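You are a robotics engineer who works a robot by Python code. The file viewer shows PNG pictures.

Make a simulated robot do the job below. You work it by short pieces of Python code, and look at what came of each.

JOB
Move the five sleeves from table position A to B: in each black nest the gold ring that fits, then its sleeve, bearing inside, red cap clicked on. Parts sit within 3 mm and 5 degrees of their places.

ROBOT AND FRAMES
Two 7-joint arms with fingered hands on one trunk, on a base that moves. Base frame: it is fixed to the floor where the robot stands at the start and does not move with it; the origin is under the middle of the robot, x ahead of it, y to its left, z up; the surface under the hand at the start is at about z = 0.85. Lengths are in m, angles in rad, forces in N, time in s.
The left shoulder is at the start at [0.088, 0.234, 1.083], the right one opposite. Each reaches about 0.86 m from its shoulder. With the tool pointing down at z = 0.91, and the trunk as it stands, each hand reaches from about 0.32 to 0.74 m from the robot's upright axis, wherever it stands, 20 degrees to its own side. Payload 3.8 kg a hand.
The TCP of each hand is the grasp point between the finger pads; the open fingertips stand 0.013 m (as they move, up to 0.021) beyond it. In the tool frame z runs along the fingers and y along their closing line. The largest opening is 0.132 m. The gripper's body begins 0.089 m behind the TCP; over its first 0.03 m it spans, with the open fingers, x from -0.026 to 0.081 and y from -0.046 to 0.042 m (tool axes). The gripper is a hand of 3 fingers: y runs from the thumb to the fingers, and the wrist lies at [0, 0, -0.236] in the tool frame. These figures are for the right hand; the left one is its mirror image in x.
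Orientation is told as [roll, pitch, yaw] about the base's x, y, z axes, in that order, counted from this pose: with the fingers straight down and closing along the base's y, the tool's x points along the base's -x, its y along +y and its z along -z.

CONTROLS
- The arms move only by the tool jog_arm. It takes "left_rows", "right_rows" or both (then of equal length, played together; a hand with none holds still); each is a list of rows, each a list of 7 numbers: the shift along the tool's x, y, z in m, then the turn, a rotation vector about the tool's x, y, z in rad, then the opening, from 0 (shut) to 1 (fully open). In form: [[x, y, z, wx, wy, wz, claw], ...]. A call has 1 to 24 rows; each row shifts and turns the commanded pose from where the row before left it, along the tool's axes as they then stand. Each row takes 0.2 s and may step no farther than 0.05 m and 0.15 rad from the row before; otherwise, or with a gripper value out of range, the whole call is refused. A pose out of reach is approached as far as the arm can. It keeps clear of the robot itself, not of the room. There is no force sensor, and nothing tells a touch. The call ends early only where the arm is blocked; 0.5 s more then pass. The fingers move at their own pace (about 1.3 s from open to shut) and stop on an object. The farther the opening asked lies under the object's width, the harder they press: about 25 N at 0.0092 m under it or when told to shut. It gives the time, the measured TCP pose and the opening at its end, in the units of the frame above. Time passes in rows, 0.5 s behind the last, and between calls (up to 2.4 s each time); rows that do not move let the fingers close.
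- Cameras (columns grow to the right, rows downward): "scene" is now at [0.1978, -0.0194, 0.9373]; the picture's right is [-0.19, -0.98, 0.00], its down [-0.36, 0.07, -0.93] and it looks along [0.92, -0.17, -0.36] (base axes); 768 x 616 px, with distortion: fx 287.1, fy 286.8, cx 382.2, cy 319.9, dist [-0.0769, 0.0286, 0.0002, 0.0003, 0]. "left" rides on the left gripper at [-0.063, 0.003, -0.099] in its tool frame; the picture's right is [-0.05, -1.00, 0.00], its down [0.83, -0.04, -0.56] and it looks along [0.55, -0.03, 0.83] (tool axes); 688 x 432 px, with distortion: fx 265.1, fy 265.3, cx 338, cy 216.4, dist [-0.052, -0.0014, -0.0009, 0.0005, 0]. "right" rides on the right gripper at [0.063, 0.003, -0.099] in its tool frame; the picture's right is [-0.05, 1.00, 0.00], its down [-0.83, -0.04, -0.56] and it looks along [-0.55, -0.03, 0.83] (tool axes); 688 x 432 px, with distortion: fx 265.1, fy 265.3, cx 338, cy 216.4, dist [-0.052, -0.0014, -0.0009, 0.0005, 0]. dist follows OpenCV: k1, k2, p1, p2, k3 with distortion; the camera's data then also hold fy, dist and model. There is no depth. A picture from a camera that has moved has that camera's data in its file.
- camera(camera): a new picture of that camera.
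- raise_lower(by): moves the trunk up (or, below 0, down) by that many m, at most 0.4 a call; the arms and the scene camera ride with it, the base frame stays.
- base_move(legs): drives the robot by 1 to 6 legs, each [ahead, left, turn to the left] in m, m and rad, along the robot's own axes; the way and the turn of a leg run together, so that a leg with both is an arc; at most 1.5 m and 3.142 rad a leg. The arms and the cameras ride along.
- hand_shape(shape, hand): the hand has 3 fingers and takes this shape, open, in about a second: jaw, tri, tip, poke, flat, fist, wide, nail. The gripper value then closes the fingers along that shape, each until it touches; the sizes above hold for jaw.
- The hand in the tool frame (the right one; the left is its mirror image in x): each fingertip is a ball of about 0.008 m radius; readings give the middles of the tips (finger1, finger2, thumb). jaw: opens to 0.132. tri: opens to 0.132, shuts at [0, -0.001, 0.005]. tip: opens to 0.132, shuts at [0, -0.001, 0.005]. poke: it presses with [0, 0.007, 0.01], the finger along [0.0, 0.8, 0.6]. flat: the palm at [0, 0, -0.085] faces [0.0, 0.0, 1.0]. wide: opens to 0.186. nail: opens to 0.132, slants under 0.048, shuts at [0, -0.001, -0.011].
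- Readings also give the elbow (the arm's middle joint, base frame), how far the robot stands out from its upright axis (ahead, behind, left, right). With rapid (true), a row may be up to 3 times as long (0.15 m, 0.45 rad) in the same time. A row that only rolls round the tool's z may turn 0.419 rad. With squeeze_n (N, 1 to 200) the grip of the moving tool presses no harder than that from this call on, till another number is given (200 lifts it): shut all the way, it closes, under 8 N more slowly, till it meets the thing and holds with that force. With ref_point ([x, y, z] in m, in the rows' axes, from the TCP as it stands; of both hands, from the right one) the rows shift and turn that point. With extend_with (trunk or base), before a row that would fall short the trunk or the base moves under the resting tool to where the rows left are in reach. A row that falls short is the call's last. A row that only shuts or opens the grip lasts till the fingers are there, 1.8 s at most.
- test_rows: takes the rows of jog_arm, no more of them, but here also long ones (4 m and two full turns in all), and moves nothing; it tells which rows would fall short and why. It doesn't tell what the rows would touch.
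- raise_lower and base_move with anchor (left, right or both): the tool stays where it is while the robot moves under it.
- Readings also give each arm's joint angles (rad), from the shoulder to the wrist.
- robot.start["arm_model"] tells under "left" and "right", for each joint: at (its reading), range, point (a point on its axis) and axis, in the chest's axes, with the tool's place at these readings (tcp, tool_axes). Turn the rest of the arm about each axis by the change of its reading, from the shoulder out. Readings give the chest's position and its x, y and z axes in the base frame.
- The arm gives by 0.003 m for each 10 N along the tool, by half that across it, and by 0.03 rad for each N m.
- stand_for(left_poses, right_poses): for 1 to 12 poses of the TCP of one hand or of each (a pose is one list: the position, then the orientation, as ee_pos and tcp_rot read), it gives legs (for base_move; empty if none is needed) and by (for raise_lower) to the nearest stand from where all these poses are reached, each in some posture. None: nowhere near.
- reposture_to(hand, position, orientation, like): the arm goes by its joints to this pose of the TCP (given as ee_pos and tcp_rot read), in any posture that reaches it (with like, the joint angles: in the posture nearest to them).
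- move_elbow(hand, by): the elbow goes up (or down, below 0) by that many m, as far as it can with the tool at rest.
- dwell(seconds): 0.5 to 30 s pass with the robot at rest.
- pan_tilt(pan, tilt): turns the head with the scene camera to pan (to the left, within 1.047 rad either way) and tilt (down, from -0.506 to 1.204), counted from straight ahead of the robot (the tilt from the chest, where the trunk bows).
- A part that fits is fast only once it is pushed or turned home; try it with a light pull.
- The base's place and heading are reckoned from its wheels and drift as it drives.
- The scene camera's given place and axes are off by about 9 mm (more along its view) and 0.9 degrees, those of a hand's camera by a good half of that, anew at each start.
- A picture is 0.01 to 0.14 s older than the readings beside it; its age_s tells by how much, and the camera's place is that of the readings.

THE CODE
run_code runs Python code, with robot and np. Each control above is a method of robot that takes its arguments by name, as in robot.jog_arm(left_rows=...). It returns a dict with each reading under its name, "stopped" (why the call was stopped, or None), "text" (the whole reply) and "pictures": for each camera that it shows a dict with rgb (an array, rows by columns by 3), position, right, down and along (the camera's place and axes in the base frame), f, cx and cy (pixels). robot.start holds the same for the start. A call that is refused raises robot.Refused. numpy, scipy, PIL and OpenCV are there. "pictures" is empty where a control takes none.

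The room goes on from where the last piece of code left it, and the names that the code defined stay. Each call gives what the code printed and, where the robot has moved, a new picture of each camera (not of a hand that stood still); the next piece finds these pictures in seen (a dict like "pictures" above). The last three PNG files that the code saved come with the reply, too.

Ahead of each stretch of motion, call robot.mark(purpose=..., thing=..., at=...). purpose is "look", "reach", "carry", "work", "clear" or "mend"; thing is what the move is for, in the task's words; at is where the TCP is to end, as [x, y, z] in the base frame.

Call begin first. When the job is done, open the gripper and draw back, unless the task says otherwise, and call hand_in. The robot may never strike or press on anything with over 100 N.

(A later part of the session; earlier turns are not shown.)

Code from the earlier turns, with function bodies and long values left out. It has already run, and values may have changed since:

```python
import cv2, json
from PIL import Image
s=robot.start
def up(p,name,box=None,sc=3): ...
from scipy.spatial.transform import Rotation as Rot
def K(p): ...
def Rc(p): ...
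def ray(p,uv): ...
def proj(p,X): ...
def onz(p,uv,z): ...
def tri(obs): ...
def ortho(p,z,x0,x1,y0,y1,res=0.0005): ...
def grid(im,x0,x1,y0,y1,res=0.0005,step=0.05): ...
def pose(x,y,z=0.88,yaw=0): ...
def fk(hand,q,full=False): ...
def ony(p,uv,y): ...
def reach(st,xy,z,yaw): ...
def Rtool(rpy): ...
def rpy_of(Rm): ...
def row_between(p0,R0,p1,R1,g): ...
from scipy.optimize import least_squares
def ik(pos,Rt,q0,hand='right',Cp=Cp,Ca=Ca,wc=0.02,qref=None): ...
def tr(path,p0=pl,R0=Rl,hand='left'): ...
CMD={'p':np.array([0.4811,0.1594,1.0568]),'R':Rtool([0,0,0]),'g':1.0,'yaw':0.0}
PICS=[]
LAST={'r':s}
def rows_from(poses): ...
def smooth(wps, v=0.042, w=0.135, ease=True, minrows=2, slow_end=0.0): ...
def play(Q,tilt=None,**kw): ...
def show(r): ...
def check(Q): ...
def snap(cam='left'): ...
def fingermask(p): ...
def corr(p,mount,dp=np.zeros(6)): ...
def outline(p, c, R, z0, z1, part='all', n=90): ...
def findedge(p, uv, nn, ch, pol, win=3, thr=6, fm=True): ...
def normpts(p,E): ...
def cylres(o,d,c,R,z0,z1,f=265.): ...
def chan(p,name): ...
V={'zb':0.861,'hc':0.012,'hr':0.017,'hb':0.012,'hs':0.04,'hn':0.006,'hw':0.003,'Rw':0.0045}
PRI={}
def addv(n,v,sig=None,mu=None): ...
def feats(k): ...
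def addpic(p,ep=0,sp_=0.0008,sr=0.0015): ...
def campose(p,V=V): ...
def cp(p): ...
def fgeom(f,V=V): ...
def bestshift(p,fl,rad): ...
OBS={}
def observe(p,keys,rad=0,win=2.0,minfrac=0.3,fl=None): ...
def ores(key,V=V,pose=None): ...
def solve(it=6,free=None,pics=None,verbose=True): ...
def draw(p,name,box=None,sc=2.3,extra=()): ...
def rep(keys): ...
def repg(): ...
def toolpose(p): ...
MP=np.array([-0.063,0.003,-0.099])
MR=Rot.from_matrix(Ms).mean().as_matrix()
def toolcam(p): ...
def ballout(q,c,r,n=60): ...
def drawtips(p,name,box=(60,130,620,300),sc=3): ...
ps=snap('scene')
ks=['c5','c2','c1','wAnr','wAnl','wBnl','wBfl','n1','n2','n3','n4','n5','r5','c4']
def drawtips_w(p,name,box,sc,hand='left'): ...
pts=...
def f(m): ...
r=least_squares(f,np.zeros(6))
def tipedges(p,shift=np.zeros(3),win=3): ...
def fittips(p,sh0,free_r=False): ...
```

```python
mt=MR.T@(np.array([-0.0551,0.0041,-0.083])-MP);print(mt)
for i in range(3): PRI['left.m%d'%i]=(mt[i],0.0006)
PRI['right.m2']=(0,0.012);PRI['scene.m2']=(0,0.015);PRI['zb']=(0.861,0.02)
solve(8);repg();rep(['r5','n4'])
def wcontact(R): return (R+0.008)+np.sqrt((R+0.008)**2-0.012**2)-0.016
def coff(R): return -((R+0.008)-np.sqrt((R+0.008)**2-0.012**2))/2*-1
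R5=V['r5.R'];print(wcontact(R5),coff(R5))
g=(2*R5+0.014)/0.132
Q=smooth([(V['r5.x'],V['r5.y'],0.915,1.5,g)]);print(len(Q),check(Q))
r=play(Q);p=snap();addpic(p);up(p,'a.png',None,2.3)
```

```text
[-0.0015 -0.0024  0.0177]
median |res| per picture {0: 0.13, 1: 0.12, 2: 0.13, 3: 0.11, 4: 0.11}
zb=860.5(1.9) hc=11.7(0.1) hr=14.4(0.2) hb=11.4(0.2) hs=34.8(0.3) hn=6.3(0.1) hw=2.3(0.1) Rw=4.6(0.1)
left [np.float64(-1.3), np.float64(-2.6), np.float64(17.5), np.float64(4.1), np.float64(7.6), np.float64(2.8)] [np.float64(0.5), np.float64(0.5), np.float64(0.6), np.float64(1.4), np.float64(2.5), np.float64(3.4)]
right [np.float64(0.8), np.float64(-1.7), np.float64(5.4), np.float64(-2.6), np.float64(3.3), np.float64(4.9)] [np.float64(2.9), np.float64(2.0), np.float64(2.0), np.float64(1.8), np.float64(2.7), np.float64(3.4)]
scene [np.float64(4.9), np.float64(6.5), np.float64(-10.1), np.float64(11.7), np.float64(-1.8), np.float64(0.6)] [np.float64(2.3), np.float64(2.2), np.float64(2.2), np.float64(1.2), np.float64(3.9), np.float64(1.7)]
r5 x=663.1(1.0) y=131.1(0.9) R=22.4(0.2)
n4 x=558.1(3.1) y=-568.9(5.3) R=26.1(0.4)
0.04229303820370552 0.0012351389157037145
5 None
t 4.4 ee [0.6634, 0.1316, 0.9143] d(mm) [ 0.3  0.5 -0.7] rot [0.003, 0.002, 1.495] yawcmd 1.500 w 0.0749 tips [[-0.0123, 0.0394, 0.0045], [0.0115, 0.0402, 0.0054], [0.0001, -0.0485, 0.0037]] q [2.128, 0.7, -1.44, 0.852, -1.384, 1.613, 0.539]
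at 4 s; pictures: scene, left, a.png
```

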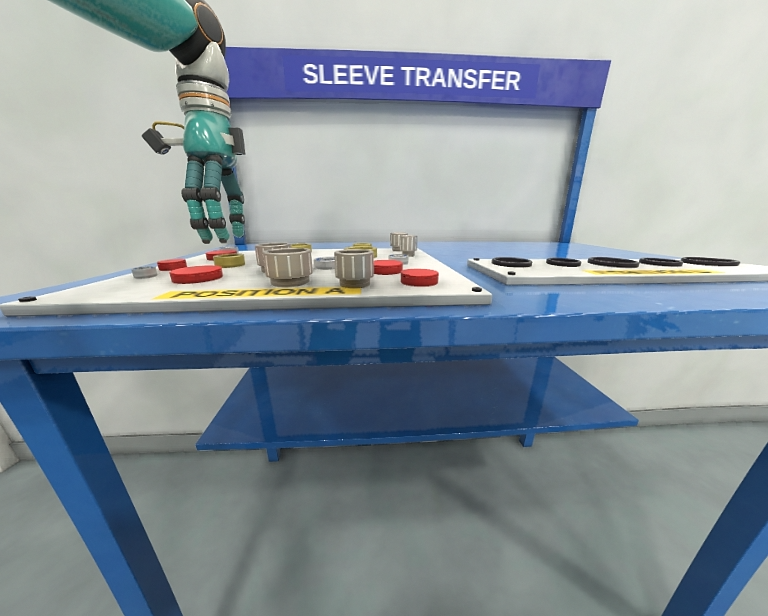

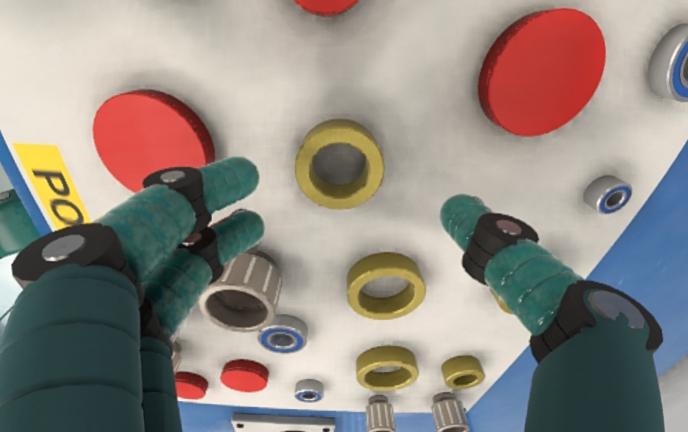

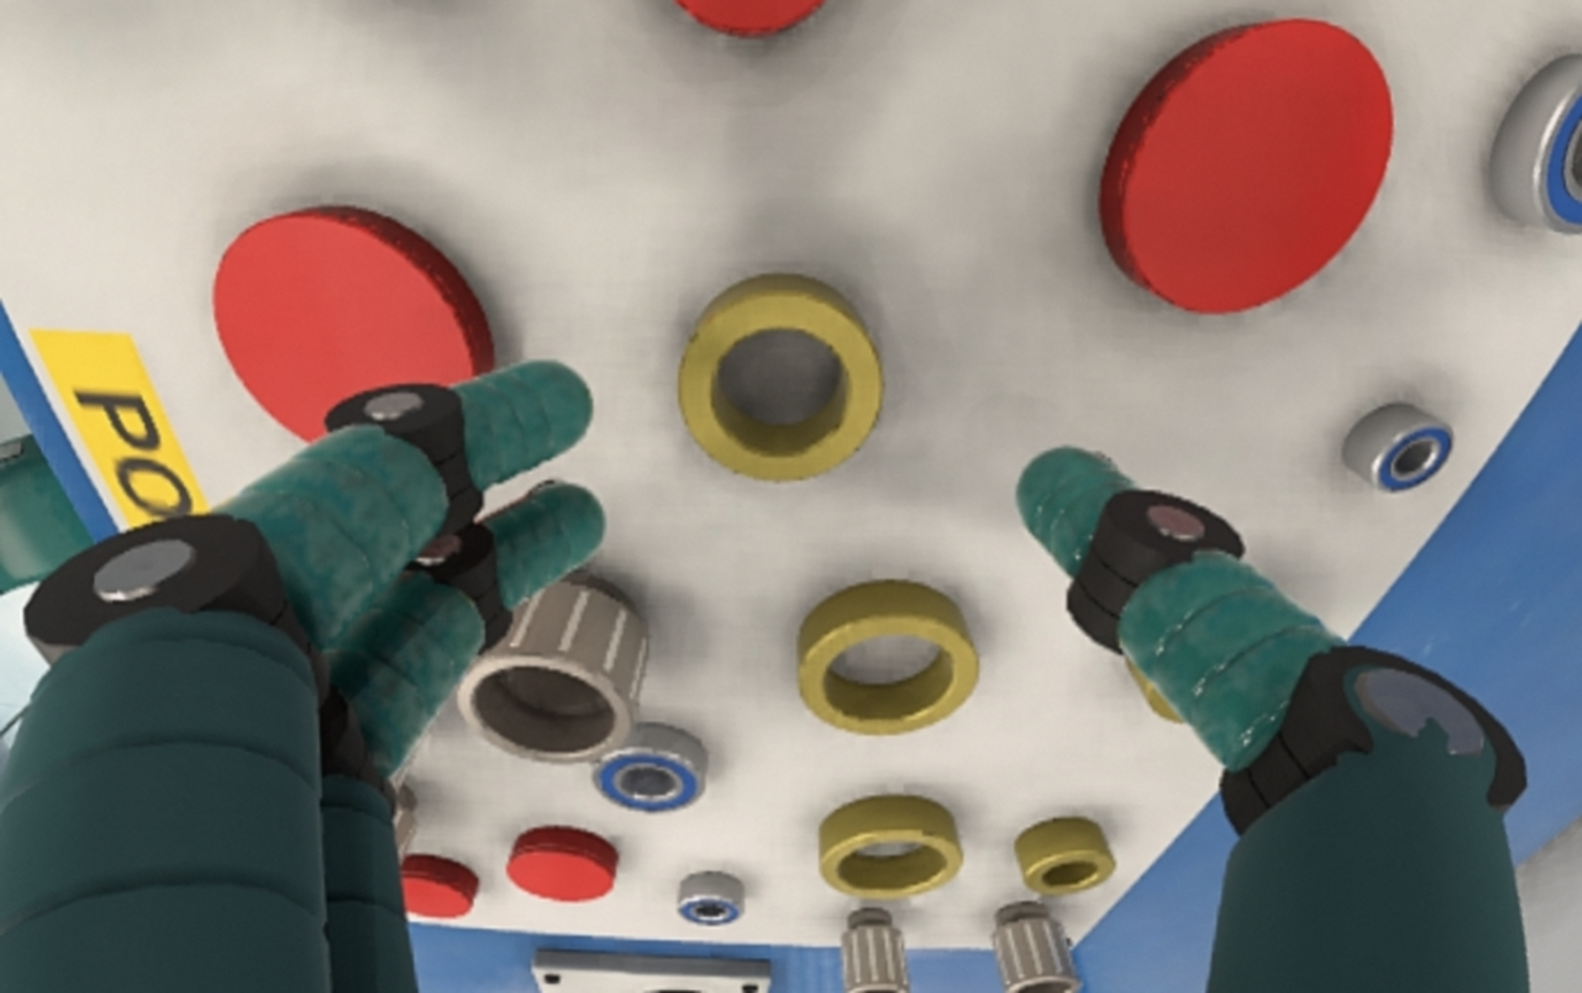

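```python
r=robot.camera(camera='left');print(r['text']);print({k:v for k,v in r['pictures']['left'].items() if k!='rgb'})
print({k:v for k,v in PICS[-1].items() if k in('position','age_s')})
```

```text
taken
{'position': array([0.6653, 0.1935, 1.0152]), 'right': array([ 0.9997, -0.0231, -0.0044]), 'down': array([-0.0167, -0.8305,  0.5567]), 'along': array([-0.0164, -0.5565, -0.8307]), 'f': 265.1, 'cx': 338.0, 'cy': 216.4, 'fy': 265.3, 'dist': array([-0.052 , -0.0014, -0.0009,  0.0005,  0.    ]), 'model': 'radial', 'age_s': 0.039}
{'position': array([0.6653, 0.1936, 1.0149]), 'age_s': 0.042}
at 5 s; pictures: none, as the robot has not moved
```

```python
p5=PICS[5]
observe(p5,['r5','c3','c2','b5','r1','r3','r4','b3','b4','c4','s3','wBnl','wBfl'],rad=3)
solve(5);observe(p5,['r5','c3','c2','b5','r1','r3','r4','b3','b4','c4','s3','wBnl','wBfl'],rad=0,win=1.5);solve(5)
repg();rep(['r5','r1','r3','r4','r2','c3','b5','s3']);print([round(V['p5.%d'%i]*1000,2) for i in range(6)],[round(V['p1.%d'%i]*1000,2) for i in range(6)],[round(V['p0.%d'%i]*1000,2) for i in range(6)])
c=(V['r5.x'],V['r5.y']);zt=V['zb']+V['hr']
draw(p5,'a.png',(280,105,400,225),8,extra=[(c,0.0138,zt,zt)])
draw(p5,'b.png')
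```

```text
median |res| per picture {0: 0.13, 1: 0.12, 2: 0.14, 3: 0.1, 4: 0.12, 5: 0.15}
median |res| per picture {0: 0.13, 1: 0.12, 2: 0.14, 3: 0.11, 4: 0.12, 5: 0.15}
zb=862.5(1.3) hc=11.5(0.1) hr=14.8(0.2) hb=11.4(0.1) hs=34.7(0.2) hn=6.2(0.1) hw=2.3(0.1) Rw=4.6(0.0)
left [np.float64(-1.6), np.float64(-2.5), np.float64(17.5), np.float64(5.5), np.float64(8.4), np.float64(1.7)] [np.float64(0.5), np.float64(0.5), np.float64(0.6), np.float64(1.1), np.float64(2.3), np.float64(3.2)]
right [np.float64(3.3), np.float64(-0.2), np.float64(6.8), np.float64(-3.6), np.float64(4.3), np.float64(4.1)] [np.float64(2.3), np.float64(1.8), np.float64(1.8), np.float64(1.8), np.float64(2.6), np.float64(3.3)]
scene [np.float64(3.2), np.float64(4.1), np.float64(-8.0), np.float64(11.8), np.float64(-3.1), np.float64(0.1)] [np.float64(2.0), np.float64(1.6), np.float64(1.9), np.float64(1.2), np.float64(3.7), np.float64(1.7)]
r5 x=662.8(0.7) y=132.1(0.7) R=22.1(0.1)
r1 x=693.3(1.0) y=40.0(1.1) R=26.9(0.2)
r3 x=704.7(1.3) y=-76.8(1.5) R=29.3(0.2)
r4 x=782.2(1.5) y=-89.0(1.7) R=19.3(0.1)
r2 x=798.3(1.3) y=37.7(1.3) R=24.2(0.2)
c3 x=753.9(1.0) y=173.6(0.9) R=25.6(0.1)
b5 x=821.3(1.3) y=111.8(1.2) R=8.9(0.1) Ri=6.1(0.1)
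s3 x=599.2(0.8) y=52.9(0.9) R=18.3(0.1)
[np.float64(-0.37), np.float64(-0.53), np.float64(-0.96), np.float64(0.94), np.float64(0.79), np.float64(0.25)] [np.float64(0.06), np.float64(0.53), np.float64(0.72), np.float64(-0.4), np.float64(0.39), np.float64(0.49)] [np.float64(0.36), np.float64(-0.16), np.float64(0.3), np.float64(-1.57), np.float64(0.18), np.float64(-0.59)]
at 5 s; pictures: a.png, b.png
```

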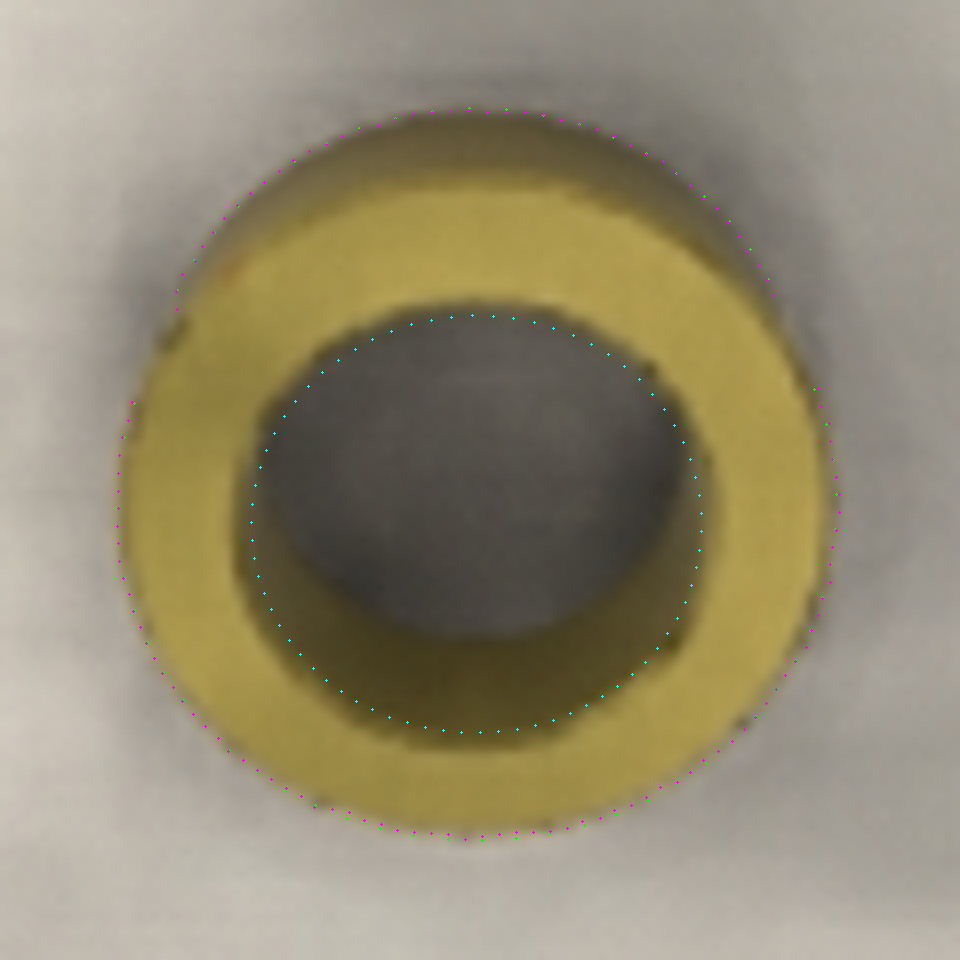

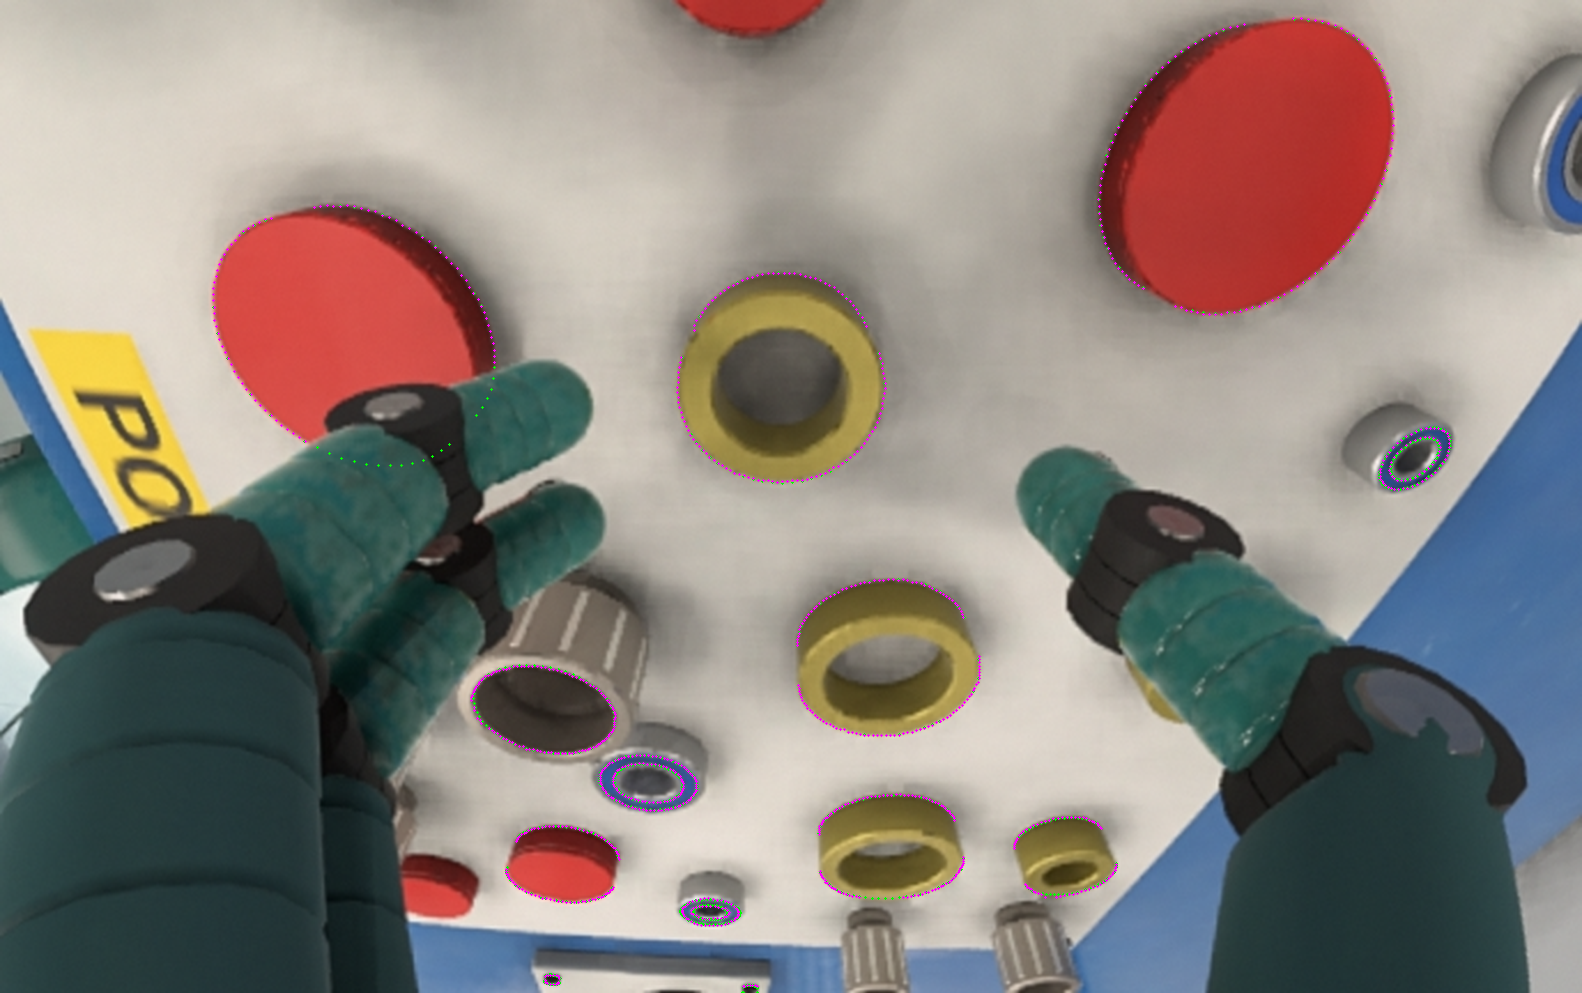

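```python
def ty(yaw): return np.array([-np.sin(yaw),np.cos(yaw)])
def tx(yaw): return -np.array([np.cos(yaw),np.sin(yaw)])
def gripxy(k,R,yaw): return np.array([V[k+'.x'],V[k+'.y']])-ty(yaw)*(coff(R)-0.0005)
xy=gripxy('r5',0.022,1.5);zg=V['zb']+0.0115+0.0047
Q=smooth([(*xy,zg,1.5,CMD['g'])],v=0.018);print(len(Q))
r=play(Q);p=snap();addpic(p)
observe(p,['r5','c3','b5','r1','r3','r4','b3','b4','c4','s3'],rad=2);solve(4);repg();rep(['r5'])
t,Rt=toolpose(p);print('tool',t,'ring in tool',Rt.T@(np.array([V['r5.x'],V['r5.y'],V['zb']])-t))
print(fittips(p,[0,0,0]))
draw(p,'a.png')
```

```text
4
t 5.9 ee [0.6626, 0.1295, 0.877] d(mm) [-0.9 -2.6 -1.7] rot [0.003, 0.002, 1.495] yawcmd 1.500 w 0.0585 tips [[-0.0117, 0.037, 0.0043], [0.0117, 0.0363, 0.0042], [-0.0004, -0.039, 0.0041]] q [2.072, 0.696, -1.45, 0.881, -1.403, 1.553, 0.555]
median |res| per picture {0: 0.13, 1: 0.12, 2: 0.14, 3: 0.11, 4: 0.12, 5: 0.14, 6: 0.17}
zb=862.3(1.0) hc=11.5(0.1) hr=15.0(0.1) hb=11.5(0.1) hs=34.8(0.2) hn=6.2(0.1) hw=2.3(0.1) Rw=4.6(0.0)
left [np.float64(-1.6), np.float64(-2.6), np.float64(17.5), np.float64(5.7), np.float64(7.9), np.float64(2.0)] [np.float64(0.5), np.float64(0.5), np.float64(0.6), np.float64(0.9), np.float64(2.3), np.float64(3.1)]
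right [np.float64(3.1), np.float64(-0.5), np.float64(6.9), np.float64(-4.1), np.float64(4.4), np.float64(4.4)] [np.float64(2.1), np.float64(1.8), np.float64(1.8), np.float64(1.7), np.float64(2.6), np.float64(3.3)]
scene [np.float64(3.3), np.float64(4.4), np.float64(-8.0), np.float64(11.9), np.float64(-2.9), np.float64(0.2)] [np.float64(1.9), np.float64(1.4), np.float64(1.8), np.float64(1.2), np.float64(3.6), np.float64(1.7)]
r5 x=663.1(0.7) y=132.1(0.7) R=22.0(0.1)
tool [0.6628 0.1293 0.8781] ring in tool [-0.0028 -0.0001  0.0158]
(array([-0.0551,  0.0043, -0.0838]), np.float64(0.008), np.float64(0.20959318905783547), [25, 23, 25])
at 6 s; pictures: scene, left, a.png
```

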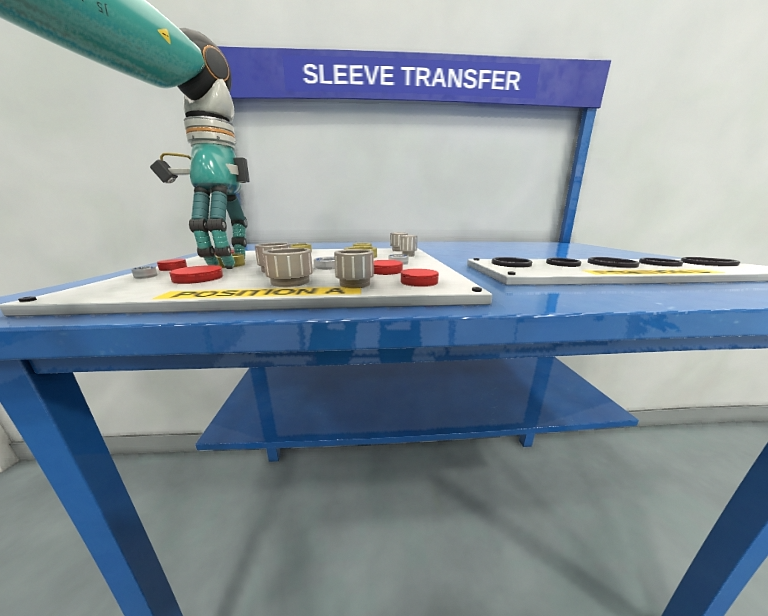

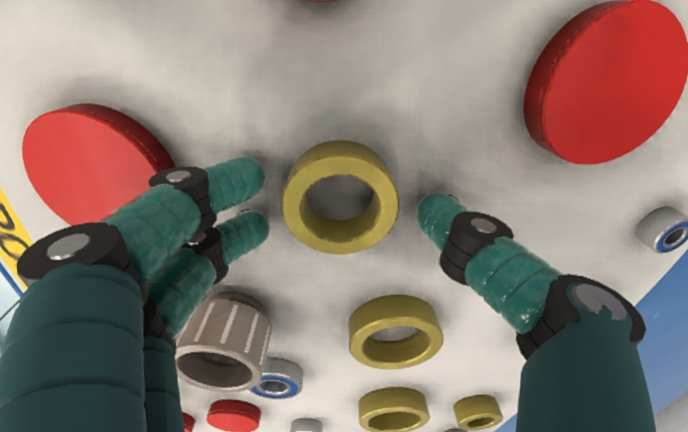

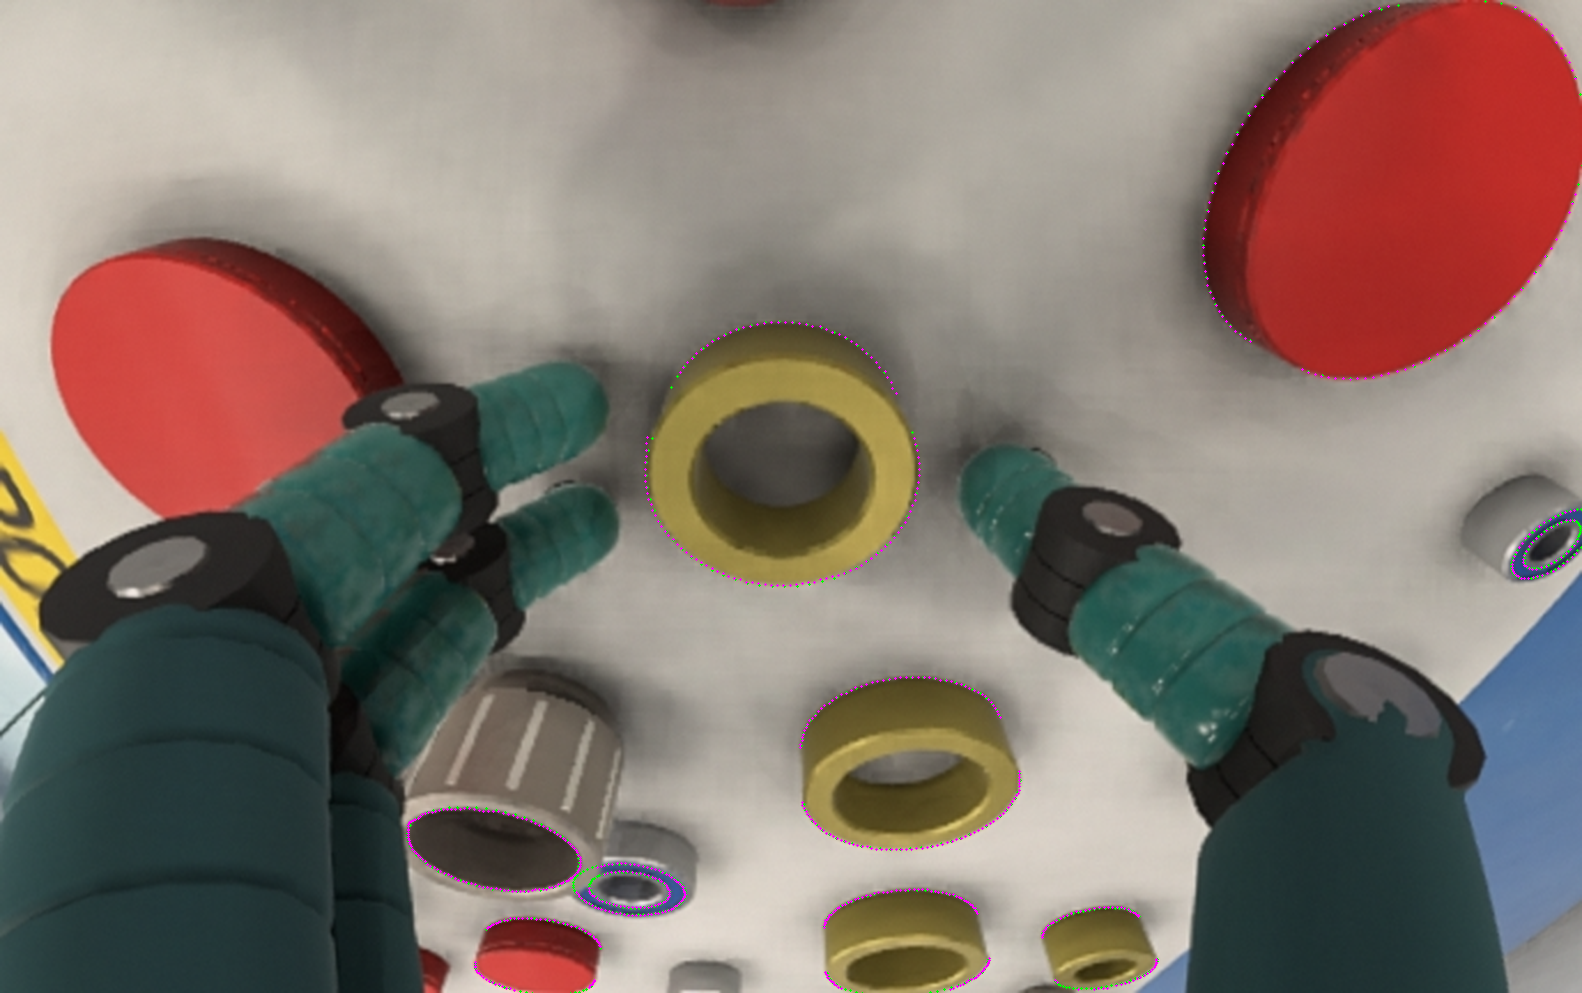

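```python
def fkw(rd):
    Cp=np.array(rd['chest position']);Ca=np.array(rd['chest axes']).T;p,Rt=fk('left',rd['left_joint angles']);return Cp+Ca@p,Ca@Rt
for p in [PICS[i] for i in (0,1,5,6)]:
    rd=p['rd'];t,Rt=toolpose(p);c=p['cmd']['p'];f_,Rf=fkw(rd)
    print(p['i'],'BA',((t-c)*1e3).round(1),'read',((np.array(rd['left_ee_pos'])-c)*1e3).round(1),'fk',((f_-c)*1e3).round(1),'rpyBA',rpy_of(Rt).round(4),'fk',rpy_of(Rf).round(4),rd['chest position'],rd['chest axes'][0],rd['robot x, y, heading'])
print(LAST['r']['text'])
```

```text
0 BA [0.1 0.2 0.7] read [ 0.5 -0.3  0.2] fk [-0.5  0.2 -0.4] rpyBA [-0.0016 -0.0005 -0.0001] fk [-0.0004  0.0015 -0.0012] [0.0402, 0.0015, 1.0745] [0.8929, 0.0, -0.4503] [0.0007, -0.0008, -0.003]
1 BA [ 1.5 -0.8  1.1] read [2.4 0.9 1.6] fk [ 2.3 -0.   0.5] rpyBA [0.0028 0.0019 1.4971] fk [0.0044 0.0023 1.4987] [0.042, -0.0002, 1.0739] [0.8923, 0.0, -0.4515] [0.0007, -0.0008, -0.003]
5 BA [-0.2 -1.2 -0.2] read [ 0.3  0.5 -0.7] fk [ 1.2 -0.8  0.7] rpyBA [ 0.0048 -0.0004  1.4953] fk [0.0021 0.0019 1.4946] [0.042, -0.0002, 1.0739] [0.8923, 0.0, -0.4514] [0.0007, -0.0008, -0.003]
6 BA [-0.7 -2.7 -0.6] read [-0.9 -2.6 -1.7] fk [ 0.5 -2.3 -0.3] rpyBA [ 0.0032 -0.001   1.4949] fk [0.0032 0.001  1.4947] [0.042, -0.0001, 1.0739] [0.8923, 0.0, -0.4515] [0.0007, -0.0008, -0.003]
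time: 5.9
left_ee_pos: [0.6626, 0.1295, 0.877]
left_tcp_rot: [0.003, 0.002, 1.495]
left_grip_width: 0.0585
left_shape: jaw
left_fingertips: [[-0.0117, 0.037, 0.0043], [0.0117, 0.0363, 0.0042], [-0.0004, -0.039, 0.0041]]
left_joint angles: [2.072, 0.696, -1.45, 0.881, -1.403, 1.553, 0.555]
left_elbow: [0.4078, 0.2825, 1.1139]
right_ee_pos: [0.3805, -0.2193, 1.0791]
right_tcp_rot: [0.0, 0.001, 0.001]
right_grip_width: 0.132
right_shape: jaw
right_fingertips: [[0.0119, 0.074, 0.0053], [-0.0118, 0.0744, 0.0051], [0.001, -0.0747, 0.0044]]
right_joint angles: [0.318, 2.55, 0.56, 1.92, -0.616, 1.454, 2.32]
right_elbow: [0.1502, -0.4125, 1.3237]
left joints allow a turn about the tool's z of: [3.491, -2.443]
trunk travel left (down, up): [-0.375, 0.107]
robot x, y, heading: [0.0007, -0.0008, -0.003]
stands out: [0.737, 0.28, 0.354, 0.488]
chest position: [0.042, -0.0001, 1.0739]
chest axes: [[0.8923, 0.0, -0.4515], [0.0, 1.0, -0.0001], [0.4515, 0.0, 0.8923]]
head pan, tilt: [-0.187, 0.372]
at 6 s; pictures: none, as the robot has not moved
```

```python
p=snap();addpic(p);observe(p,['r5','c3','b5','r1','r3','r4','b3','c4','s3'],rad=2);solve(3,verbose=False)
t,Rt=toolpose(p);e=Rt.T@(np.array([V['r5.x'],V['r5.y'],V['zb']])-t);print(t,e)
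d=Rt@np.array([e[0],e[1]-0.0007,0]);d[2]=0
P=CMD['p']+d
r=play(np.array([[*P,1.5,CMD['g']-0.03],[*P,1.5,0.0]]),squeeze_n=12)
p=snap();addpic(p);observe(p,['c3','b5','r1','r3','r4','b3','c4','s3'],rad=3);solve(3,verbose=False);print((toolpose(p)[0]-CMD['p'])*1e3)
up(p,'a.png',(220,110,470,290),6)
```

```text
[0.663  0.1292 0.8781] [-0.0028 -0.      0.0159]
t 7.6 ee [0.6649, 0.1328, 0.877] d(mm) [ 0.4 -2.1 -1.7] rot [0.003, 0.002, 1.495] yawcmd 1.500 w 0.0369 tips [[-0.0119, 0.0274, 0.0045], [0.0115, 0.0271, 0.0049], [0.0006, -0.0257, 0.0044]] q [2.07, 0.698, -1.45, 0.876, -1.403, 1.553, 0.548]
[-0.2603 -2.5656 -0.4576]
at 8 s; pictures: scene, left, a.png
```

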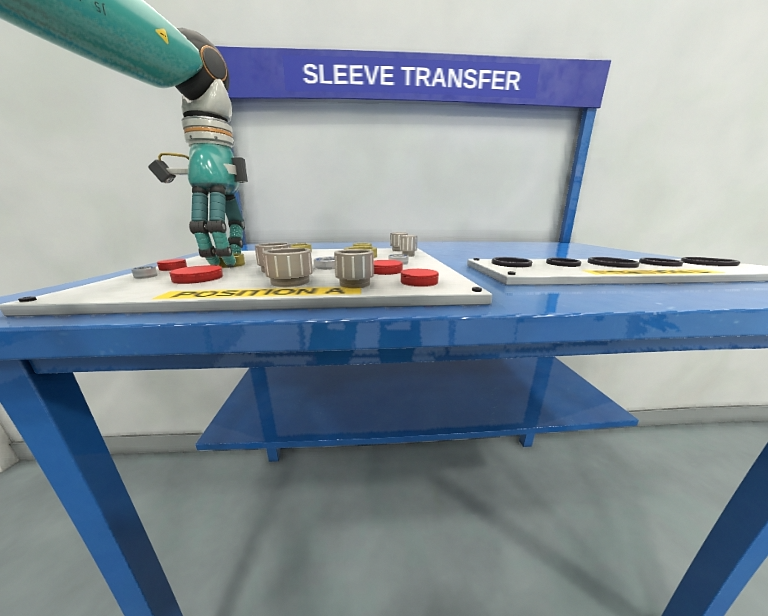

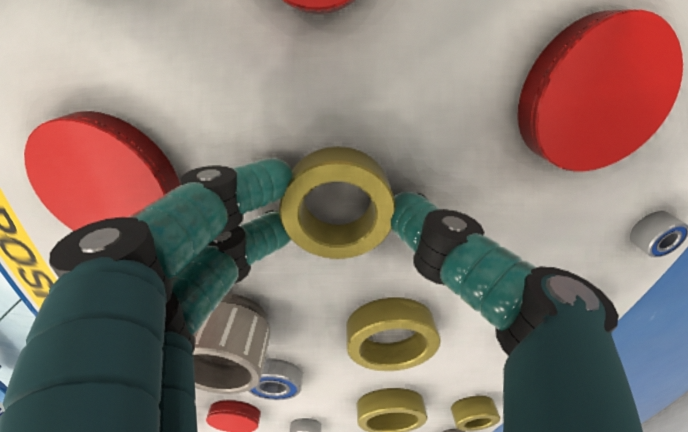

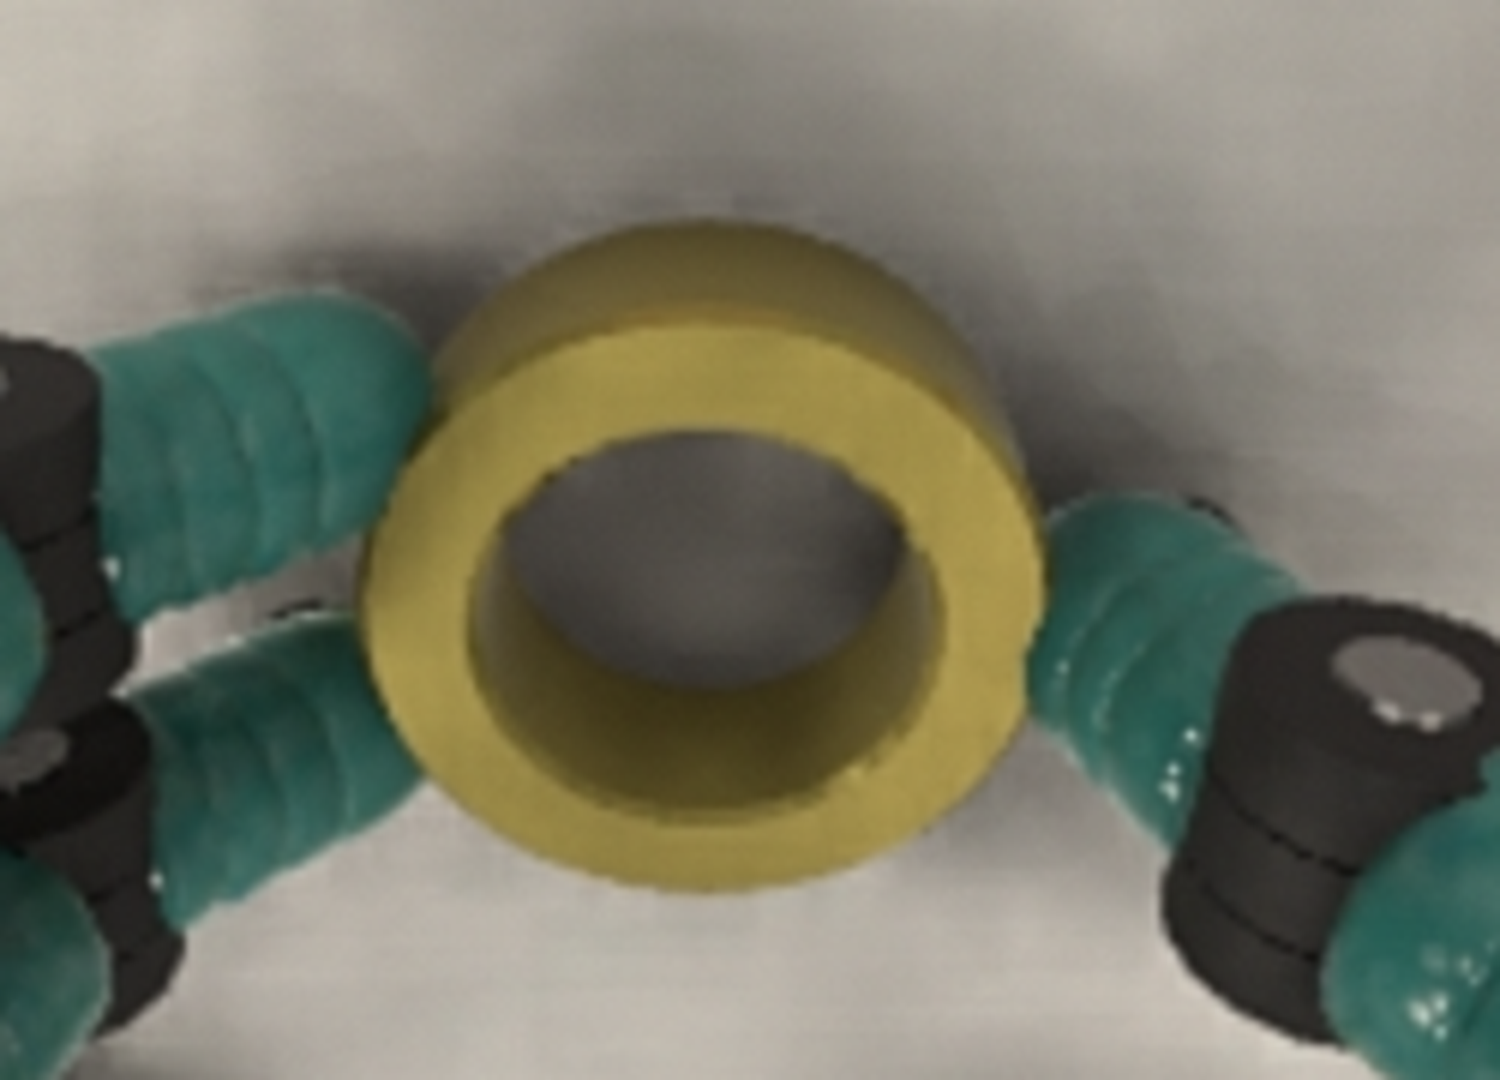

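```python
p0=np.array(s['right_ee_pos']);R0=Rtool([0,0,0])
for tg,yw in [((0.25,-0.45,1.08),-0.7),((0.2,-0.48,1.08),-0.9),((0.25,-0.45,1.08),0),((0.15,-0.52,1.05),-0.9),((0.28,-0.48,1.08),-0.5)]:
    r=robot.test_rows(right_rows=[row_between(p0,R0,tg,Rtool([0,0,yw]),1)]);print(tg,yw,r.get('right hand would fall short'))
# stand check in my own arm model
def to_robot(st,xy):
    c,sn=np.cos(st[2]),np.sin(st[2]);d=np.array(xy)-st[:2];return np.array([c*d[0]+sn*d[1],-sn*d[0]+c*d[1]])
def polar(st,ks):
    for k in ks:
        q=to_robot(np.array(st),(V[k+'.x'],V[k+'.y']))-[0.088,0.234];print(k,'%.3f %.0f'%(np.linalg.norm(q),np.degrees(np.arctan2(q[1],q[0]))),end=' | ')
    print()
polar((0.108,-0.338,-0.15),'r5 s5 b1 c5 n4 r2 s2 b4 c4 n1 r3 s1 b3 c2 n3 r4 s4 b5 c1 n2 r1 s3 b2 c3 n5'.split())
polar((0.152,-0.307,-0.3),'r4 s4 b5 c1 n2 r1 s3 b2 c3 n5'.split())
print(onz(cp(PICS[2]),[(210,82),(466,95)],0.0), onz(cp(PICS[2]),[(20,104),(200,110),(400,118),(600,135)],0.85))
```

```text
(0.25, -0.45, 1.08) -0.7 None
(0.2, -0.48, 1.08) -0.9 None
(0.25, -0.45, 1.08) 0 None
(0.15, -0.52, 1.05) -0.9 None
(0.28, -0.48, 1.08) -0.5 None
r5 0.501 39 | s5 0.555 4 | b1 0.503 51 | c5 0.262 9 | n4 0.553 -45 | r2 0.590 24 | s2 0.272 24 | b4 0.396 8 | c4 0.334 13 | n1 0.403 -18 | r3 0.477 14 | s1 0.323 35 | b3 0.396 23 | c2 0.429 46 | n3 0.492 -38 | r4 0.554 12 | s4 0.476 3 | b5 0.636 30 | c1 0.544 46 | n2 0.441 -29 | r1 0.491 28 | s3 0.408 34 | b2 0.675 35 | c3 0.601 38 | n5 0.621 -50 | 
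r4 0.478 20 | s4 0.402 9 | b5 0.562 40 | c1 0.480 60 | n2 0.391 -28 | r1 0.416 38 | s3 0.336 46 | b2 0.604 46 | c3 0.531 49 | n5 0.595 -49 | 
[[ 0.4264 -0.7283  0.    ]
 [ 0.5329  0.3161  0.    ]] [[ 0.3479 -0.6054  0.85  ]
 [ 0.3784 -0.3751  0.85  ]
 [ 0.4017 -0.1425  0.85  ]
 [ 0.4307  0.1197  0.85  ]]
at 8 s; pictures: scene
```

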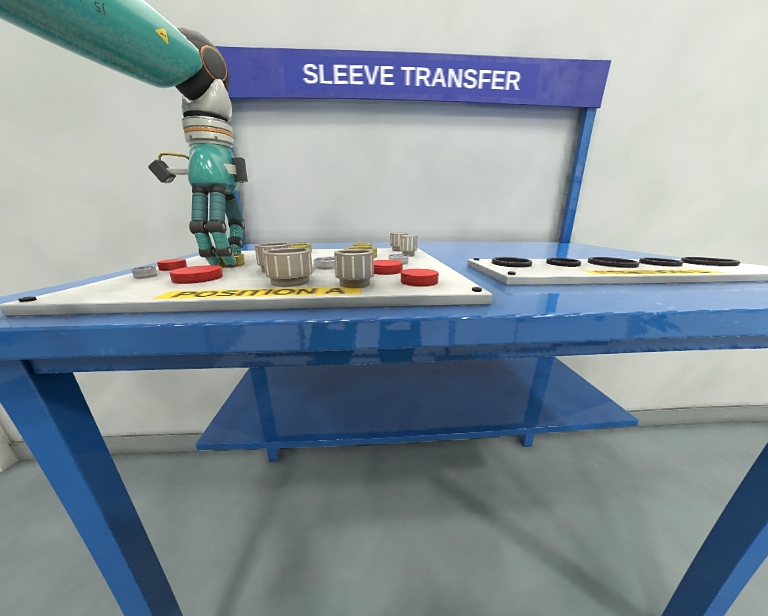

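```python
def localcam(q,pose):
    Rp=Rot.from_rotvec([pose[3],pose[4],0]).as_matrix();u=dict(q);u['position']=Rp.T@(q['position']-pose[:3])
    for a in('right','down','along'): u[a]=Rp.T@q[a]
    return u
def fitpart(p,F,pose0,rad=3,sig=(0.004,0.004,0.003,0.03,0.03),wins=(2.5,1.5),name=None,sc=7,freeR=()):
    # F: (R,z0,z1,channel,polarity,part) in the part's frame; pose: x,y,z,tilt about x,y (base frame)
    for f in F: chan(p,f[3])
    fingermask(p);q=cp(p);pose0=np.array(pose0,float);x=np.r_[pose0,[F[i][0] for i in freeR]];Z=np.zeros(2)
    getR=lambda x,i:x[5+list(freeR).index(i)] if i in freeR else F[i][0]
    for it,win in enumerate(wins):
        u=localcam(q,x);L=[(*outline(u,Z,getR(x,i),f[1],f[2],f[5],100),f[3],f[4]) for i,f in enumerate(F)]
        sh=bestshift(p,L,rad) if rad and it==0 else 0
        Es=[findedge(q,uv+sh,nn,ch,pol,win) for uv,nn,ch,pol in L];Ns=[normpts(p,E) if len(E) else None for E in Es]
        def res(x):
            u=localcam(q,x);Rm=Rc(u)
            return [cylres(u['position'],N@Rm,Z,getR(x,i),f[1],f[2],p['f']) for i,(f,N) in enumerate(zip(F,Ns)) if N is not None]
        r=least_squares(lambda x:np.r_[np.concatenate(res(x)),(x[:5]-pose0)/np.array(sig)*0.4],x,loss='cauchy',f_scale=0.4,x_scale=np.r_[.001,.001,.001,.02,.02,[.001]*len(freeR)]);x=r.x
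    info=[(len(a),round(float(np.median(np.abs(a))),2)) for a in res(x)]
    if name:
        u=localcam(q,x);al=np.vstack([outline(u,Z,getR(x,i),f[1],f[2],f[5],90)[0] for i,f in enumerate(F)]);lo=np.floor(al.min(0)-25).astype(int);hi=np.ceil(al.max(0)+25).astype(int);box=(*lo,*hi)
        im=np.array(Image.fromarray(p['rgb']).crop(box).resize((int((hi[0]-lo[0])*sc),int((hi[1]-lo[1])*sc)),Image.LANCZOS));T=lambda a:tuple(int(round(v)) for v in (a+0.5-lo)*sc-0.5)
        for a in al: cv2.circle(im,T(a),1,(0,255,0),-1)
        for a in np.vstack(Es): cv2.circle(im,T(a),1,(255,0,255),-1)
        Image.fromarray(im).save(name)
    return x,info
def held_from(p,x):
    t,Rt=toolpose(p);ax=Rot.from_rotvec([x[3],x[4],0]).as_matrix()[:,2]
    return Rt.T@(x[:3]-t),Rt.T@ax
def held_pose(p,H):
    t,Rt=toolpose(p);ax=Rt@H[1];return np.r_[t+Rt@H[0],-ax[1],ax[0]]
FR=lambda R:[(R,0,0.015,'gold',1,'all'),(R-0.0072,0.015,0.015,'R',-1,'all')]
x,info=fitpart(PICS[7],FR(0.022),[V['r5.x'],V['r5.y'],V['zb'],0,0],sig=(.004,.004,.0001,.001,.001),freeR=(0,1));print(x*1e3,info)
x,info=fitpart(PICS[8],FR(0.022),[V['r5.x'],V['r5.y'],V['zb'],0,0],name='a.png');print(x*1e3,info);HELD=held_from(PICS[8],x);print(HELD)
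def rebase(p=None,rot=True):
    rd=LAST['r']
    CMD['p']=toolpose(p)[0].copy() if p is not None else np.array(rd['left_ee_pos'])
    if rot: CMD['R']=Rtool(rd['left_tcp_rot']);CMD['yaw']=rd['left_tcp_rot'][2]
rebase(PICS[8]);c=CMD['p']
Q=smooth([(c[0],c[1],c[2]+0.03,1.5,0),(0.645,0.10,0.955,1.51,0),(0.479,-0.157,0.965,1.61,0)]);print(len(Q),Q[:6].round(3))
n=len(Q);u=np.clip(np.arange(1,n+1)/10,0,1);u=u*u*(3-2*u);pa=np.array(s['right_ee_pos']);pb=np.array([0.24,-0.46,1.08]);rr=[];pp,RR=pa,Rtool([0,0,0])
for a in u:
    p1_,R1_=pa+(pb-pa)*a,Rtool([0,0,-0.7*a]);rr.append([float(v) for v in row_between(pp,RR,p1_,R1_,1.0)]);pp,RR=p1_,R1_
t=robot.test_rows(left_rows=rows_from([(a[:3],Rtool([0,0,a[3]]),a[4]) for a in Q]),right_rows=rr);print(t['text'],np.abs(np.array(rr)[:,:3]).max())
```

```text
[663.1817 132.3502 862.0559  33.1143  -0.1536  22.117   15.2539] [(95, 0.24), (95, 0.19)]
[663.417  132.7203 862.2851  17.5705 -24.4821] [(64, 0.19), (81, 0.71)]
(array([-0.0004,  0.0008,  0.016 ]), array([ 0.0193,  0.0256, -0.9995]))
12 [[0.664 0.132 0.894 1.498 0.   ]
 [0.661 0.127 0.927 1.503 0.   ]
 [0.647 0.103 0.954 1.509 0.   ]
 [0.626 0.07  0.959 1.521 0.   ]
 [0.605 0.037 0.961 1.533 0.   ]
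 [0.584 0.004 0.963 1.546 0.   ]]
every row is in reach
left fingertips at the last pose, as now bent (base frame): [[0.453, -0.145, 0.959], [0.454, -0.169, 0.959], [0.507, -0.155, 0.96]]
right fingertips at the last pose, as now bent (base frame): [[0.279, -0.396, 1.075], [0.297, -0.411, 1.075], [0.192, -0.518, 1.076]] 0.04058015206546841
at 8 s; pictures: scene, a.png
```

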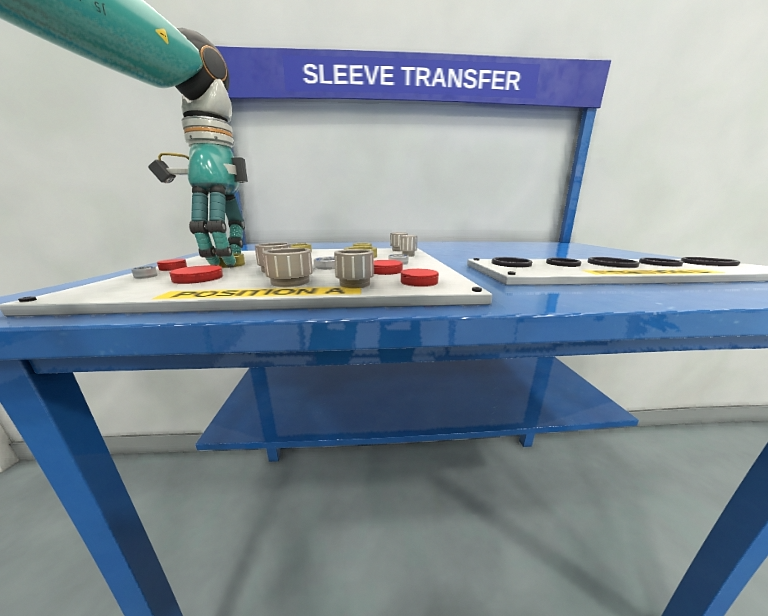

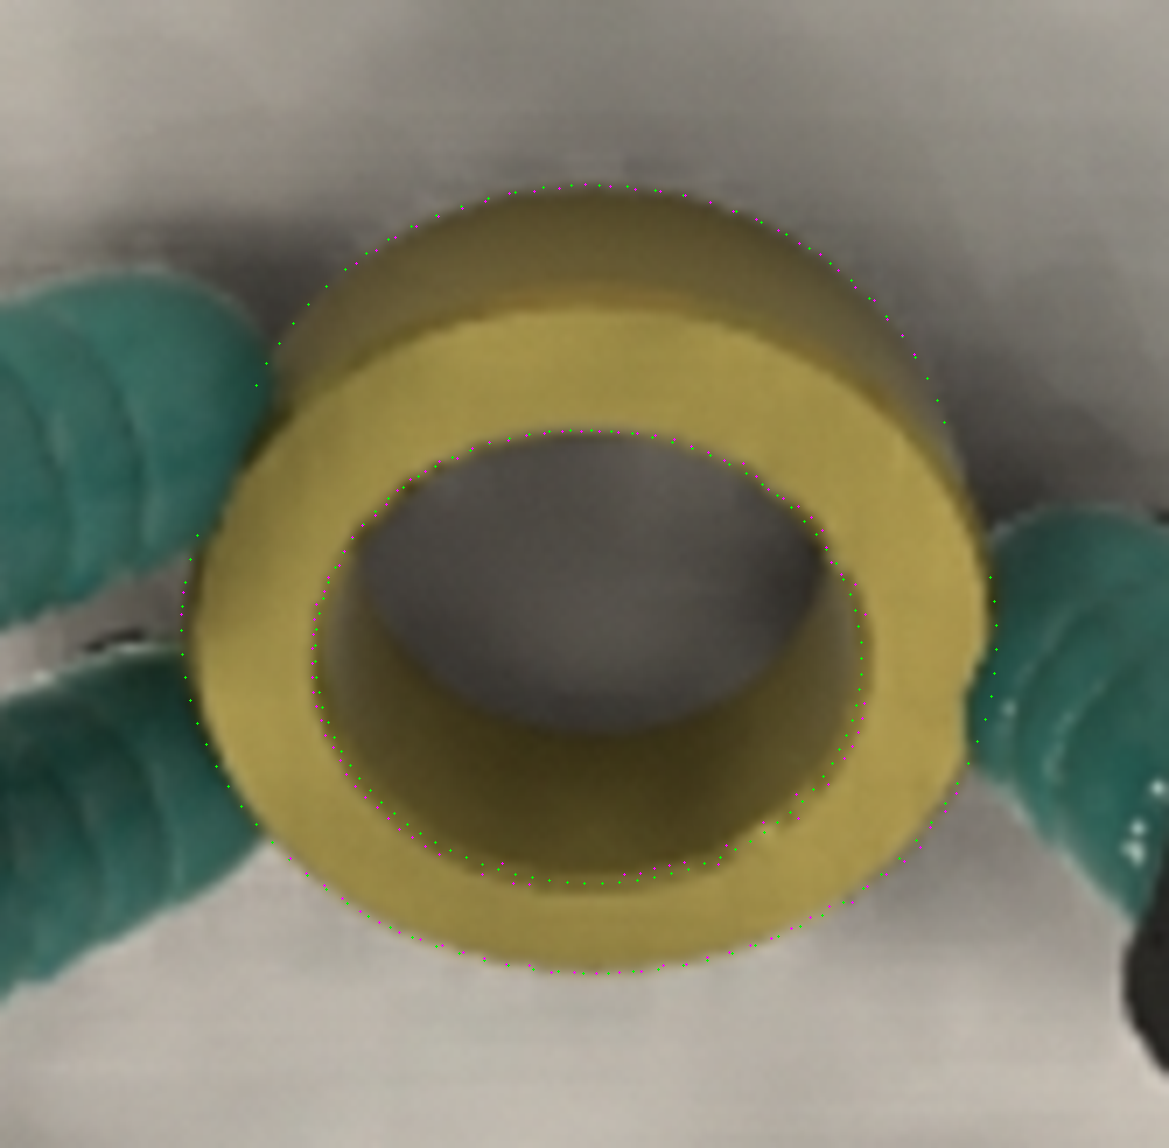

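```python
FR=lambda R:[(R,0,0.015,'gold',1,'all'),(R-0.0068,0.015,0.015,'R',-1,'all')]
robot.mark(purpose='carry',thing='gold ring',at=[0.558,-0.567,0.881])
r=play(Q,right_rows=rr)
print(r['right_ee_pos'],r['robot x, y, heading'])
assert not r['stopped'] and r['left_grip_width']>0.03
def step_to(st,**kw):
    x,y,h=LAST['r']['robot x, y, heading'];th=st[2]-h;d=to_robot(np.array([x,y,h]),st[:2])
    Vm=np.array([[np.sin(th)/th,-(1-np.cos(th))/th],[(1-np.cos(th))/th,np.sin(th)/th]]) if abs(th)>1e-4 else np.eye(2)
    leg=[*np.linalg.solve(Vm,d),th];print('leg',leg)
    r=robot.base_move(legs=[[float(v) for v in leg]],**kw);LAST['r']=r;rebase();print(r['text']);return r
r=step_to(np.array([0.108,-0.338,-0.15]))
```

```text
t 12.6 ee [0.4818, -0.1547, 0.9659] d(mm) [2.8 2.3 0.9] rot [0.0, 0.0, 1.614] yawcmd 1.610 w 0.0372 tips [[-0.0121, 0.0263, 0.0058], [0.0115, 0.0271, 0.0049], [0.0006, -0.0257, 0.0044]] q [2.375, 0.264, -1.396, 1.063, -1.258, 1.618, 1.358]
[0.24, -0.4589, 1.0788] [0.0007, -0.0008, -0.003]
leg [np.float64(0.13287643296789675), np.float64(-0.3283088669875318), np.float64(-0.147)]
time: 16.3
left_ee_pos: [0.5628, -0.5578, 0.9649]
left_tcp_rot: [-0.002, -0.002, 1.474]
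left_grip_width: 0.0372
left_shape: jaw
left_fingertips: [[-0.0121, 0.0263, 0.0058], [0.0115, 0.0271, 0.0049], [0.0006, -0.0257, 0.0044]]
left_joint angles: [2.374, 0.265, -1.396, 1.063, -1.258, 1.616, 1.356]
left_elbow: [0.4999, -0.2669, 1.1789]
right_ee_pos: [0.2815, -0.824, 1.0795]
right_tcp_rot: [-0.001, -0.001, -0.84]
right_grip_width: 0.132
right_shape: jaw
right_fingertips: [[0.0119, 0.074, 0.0053], [-0.0118, 0.0744, 0.0051], [0.001, -0.0747, 0.0044]]
right_joint angles: [-1.047, 1.487, 2.098, 2.047, -1.012, 2.012, 2.697]
right_elbow: [0.0216, -0.8721, 1.1752]
trunk travel left (down, up): [-0.375, 0.107]
robot x, y, heading: [0.1067, -0.339, -0.145]
stands out: [0.549, 0.28, 0.308, 0.619]
chest position: [0.1474, -0.3424, 1.0739]
chest axes: [[0.8839, -0.126, -0.4504], [0.1413, 0.99, 0.0004], [0.4459, -0.064, 0.8928]]
head pan, tilt: [-0.187, 0.372]
at 16 s; pictures: scene, right, left
```

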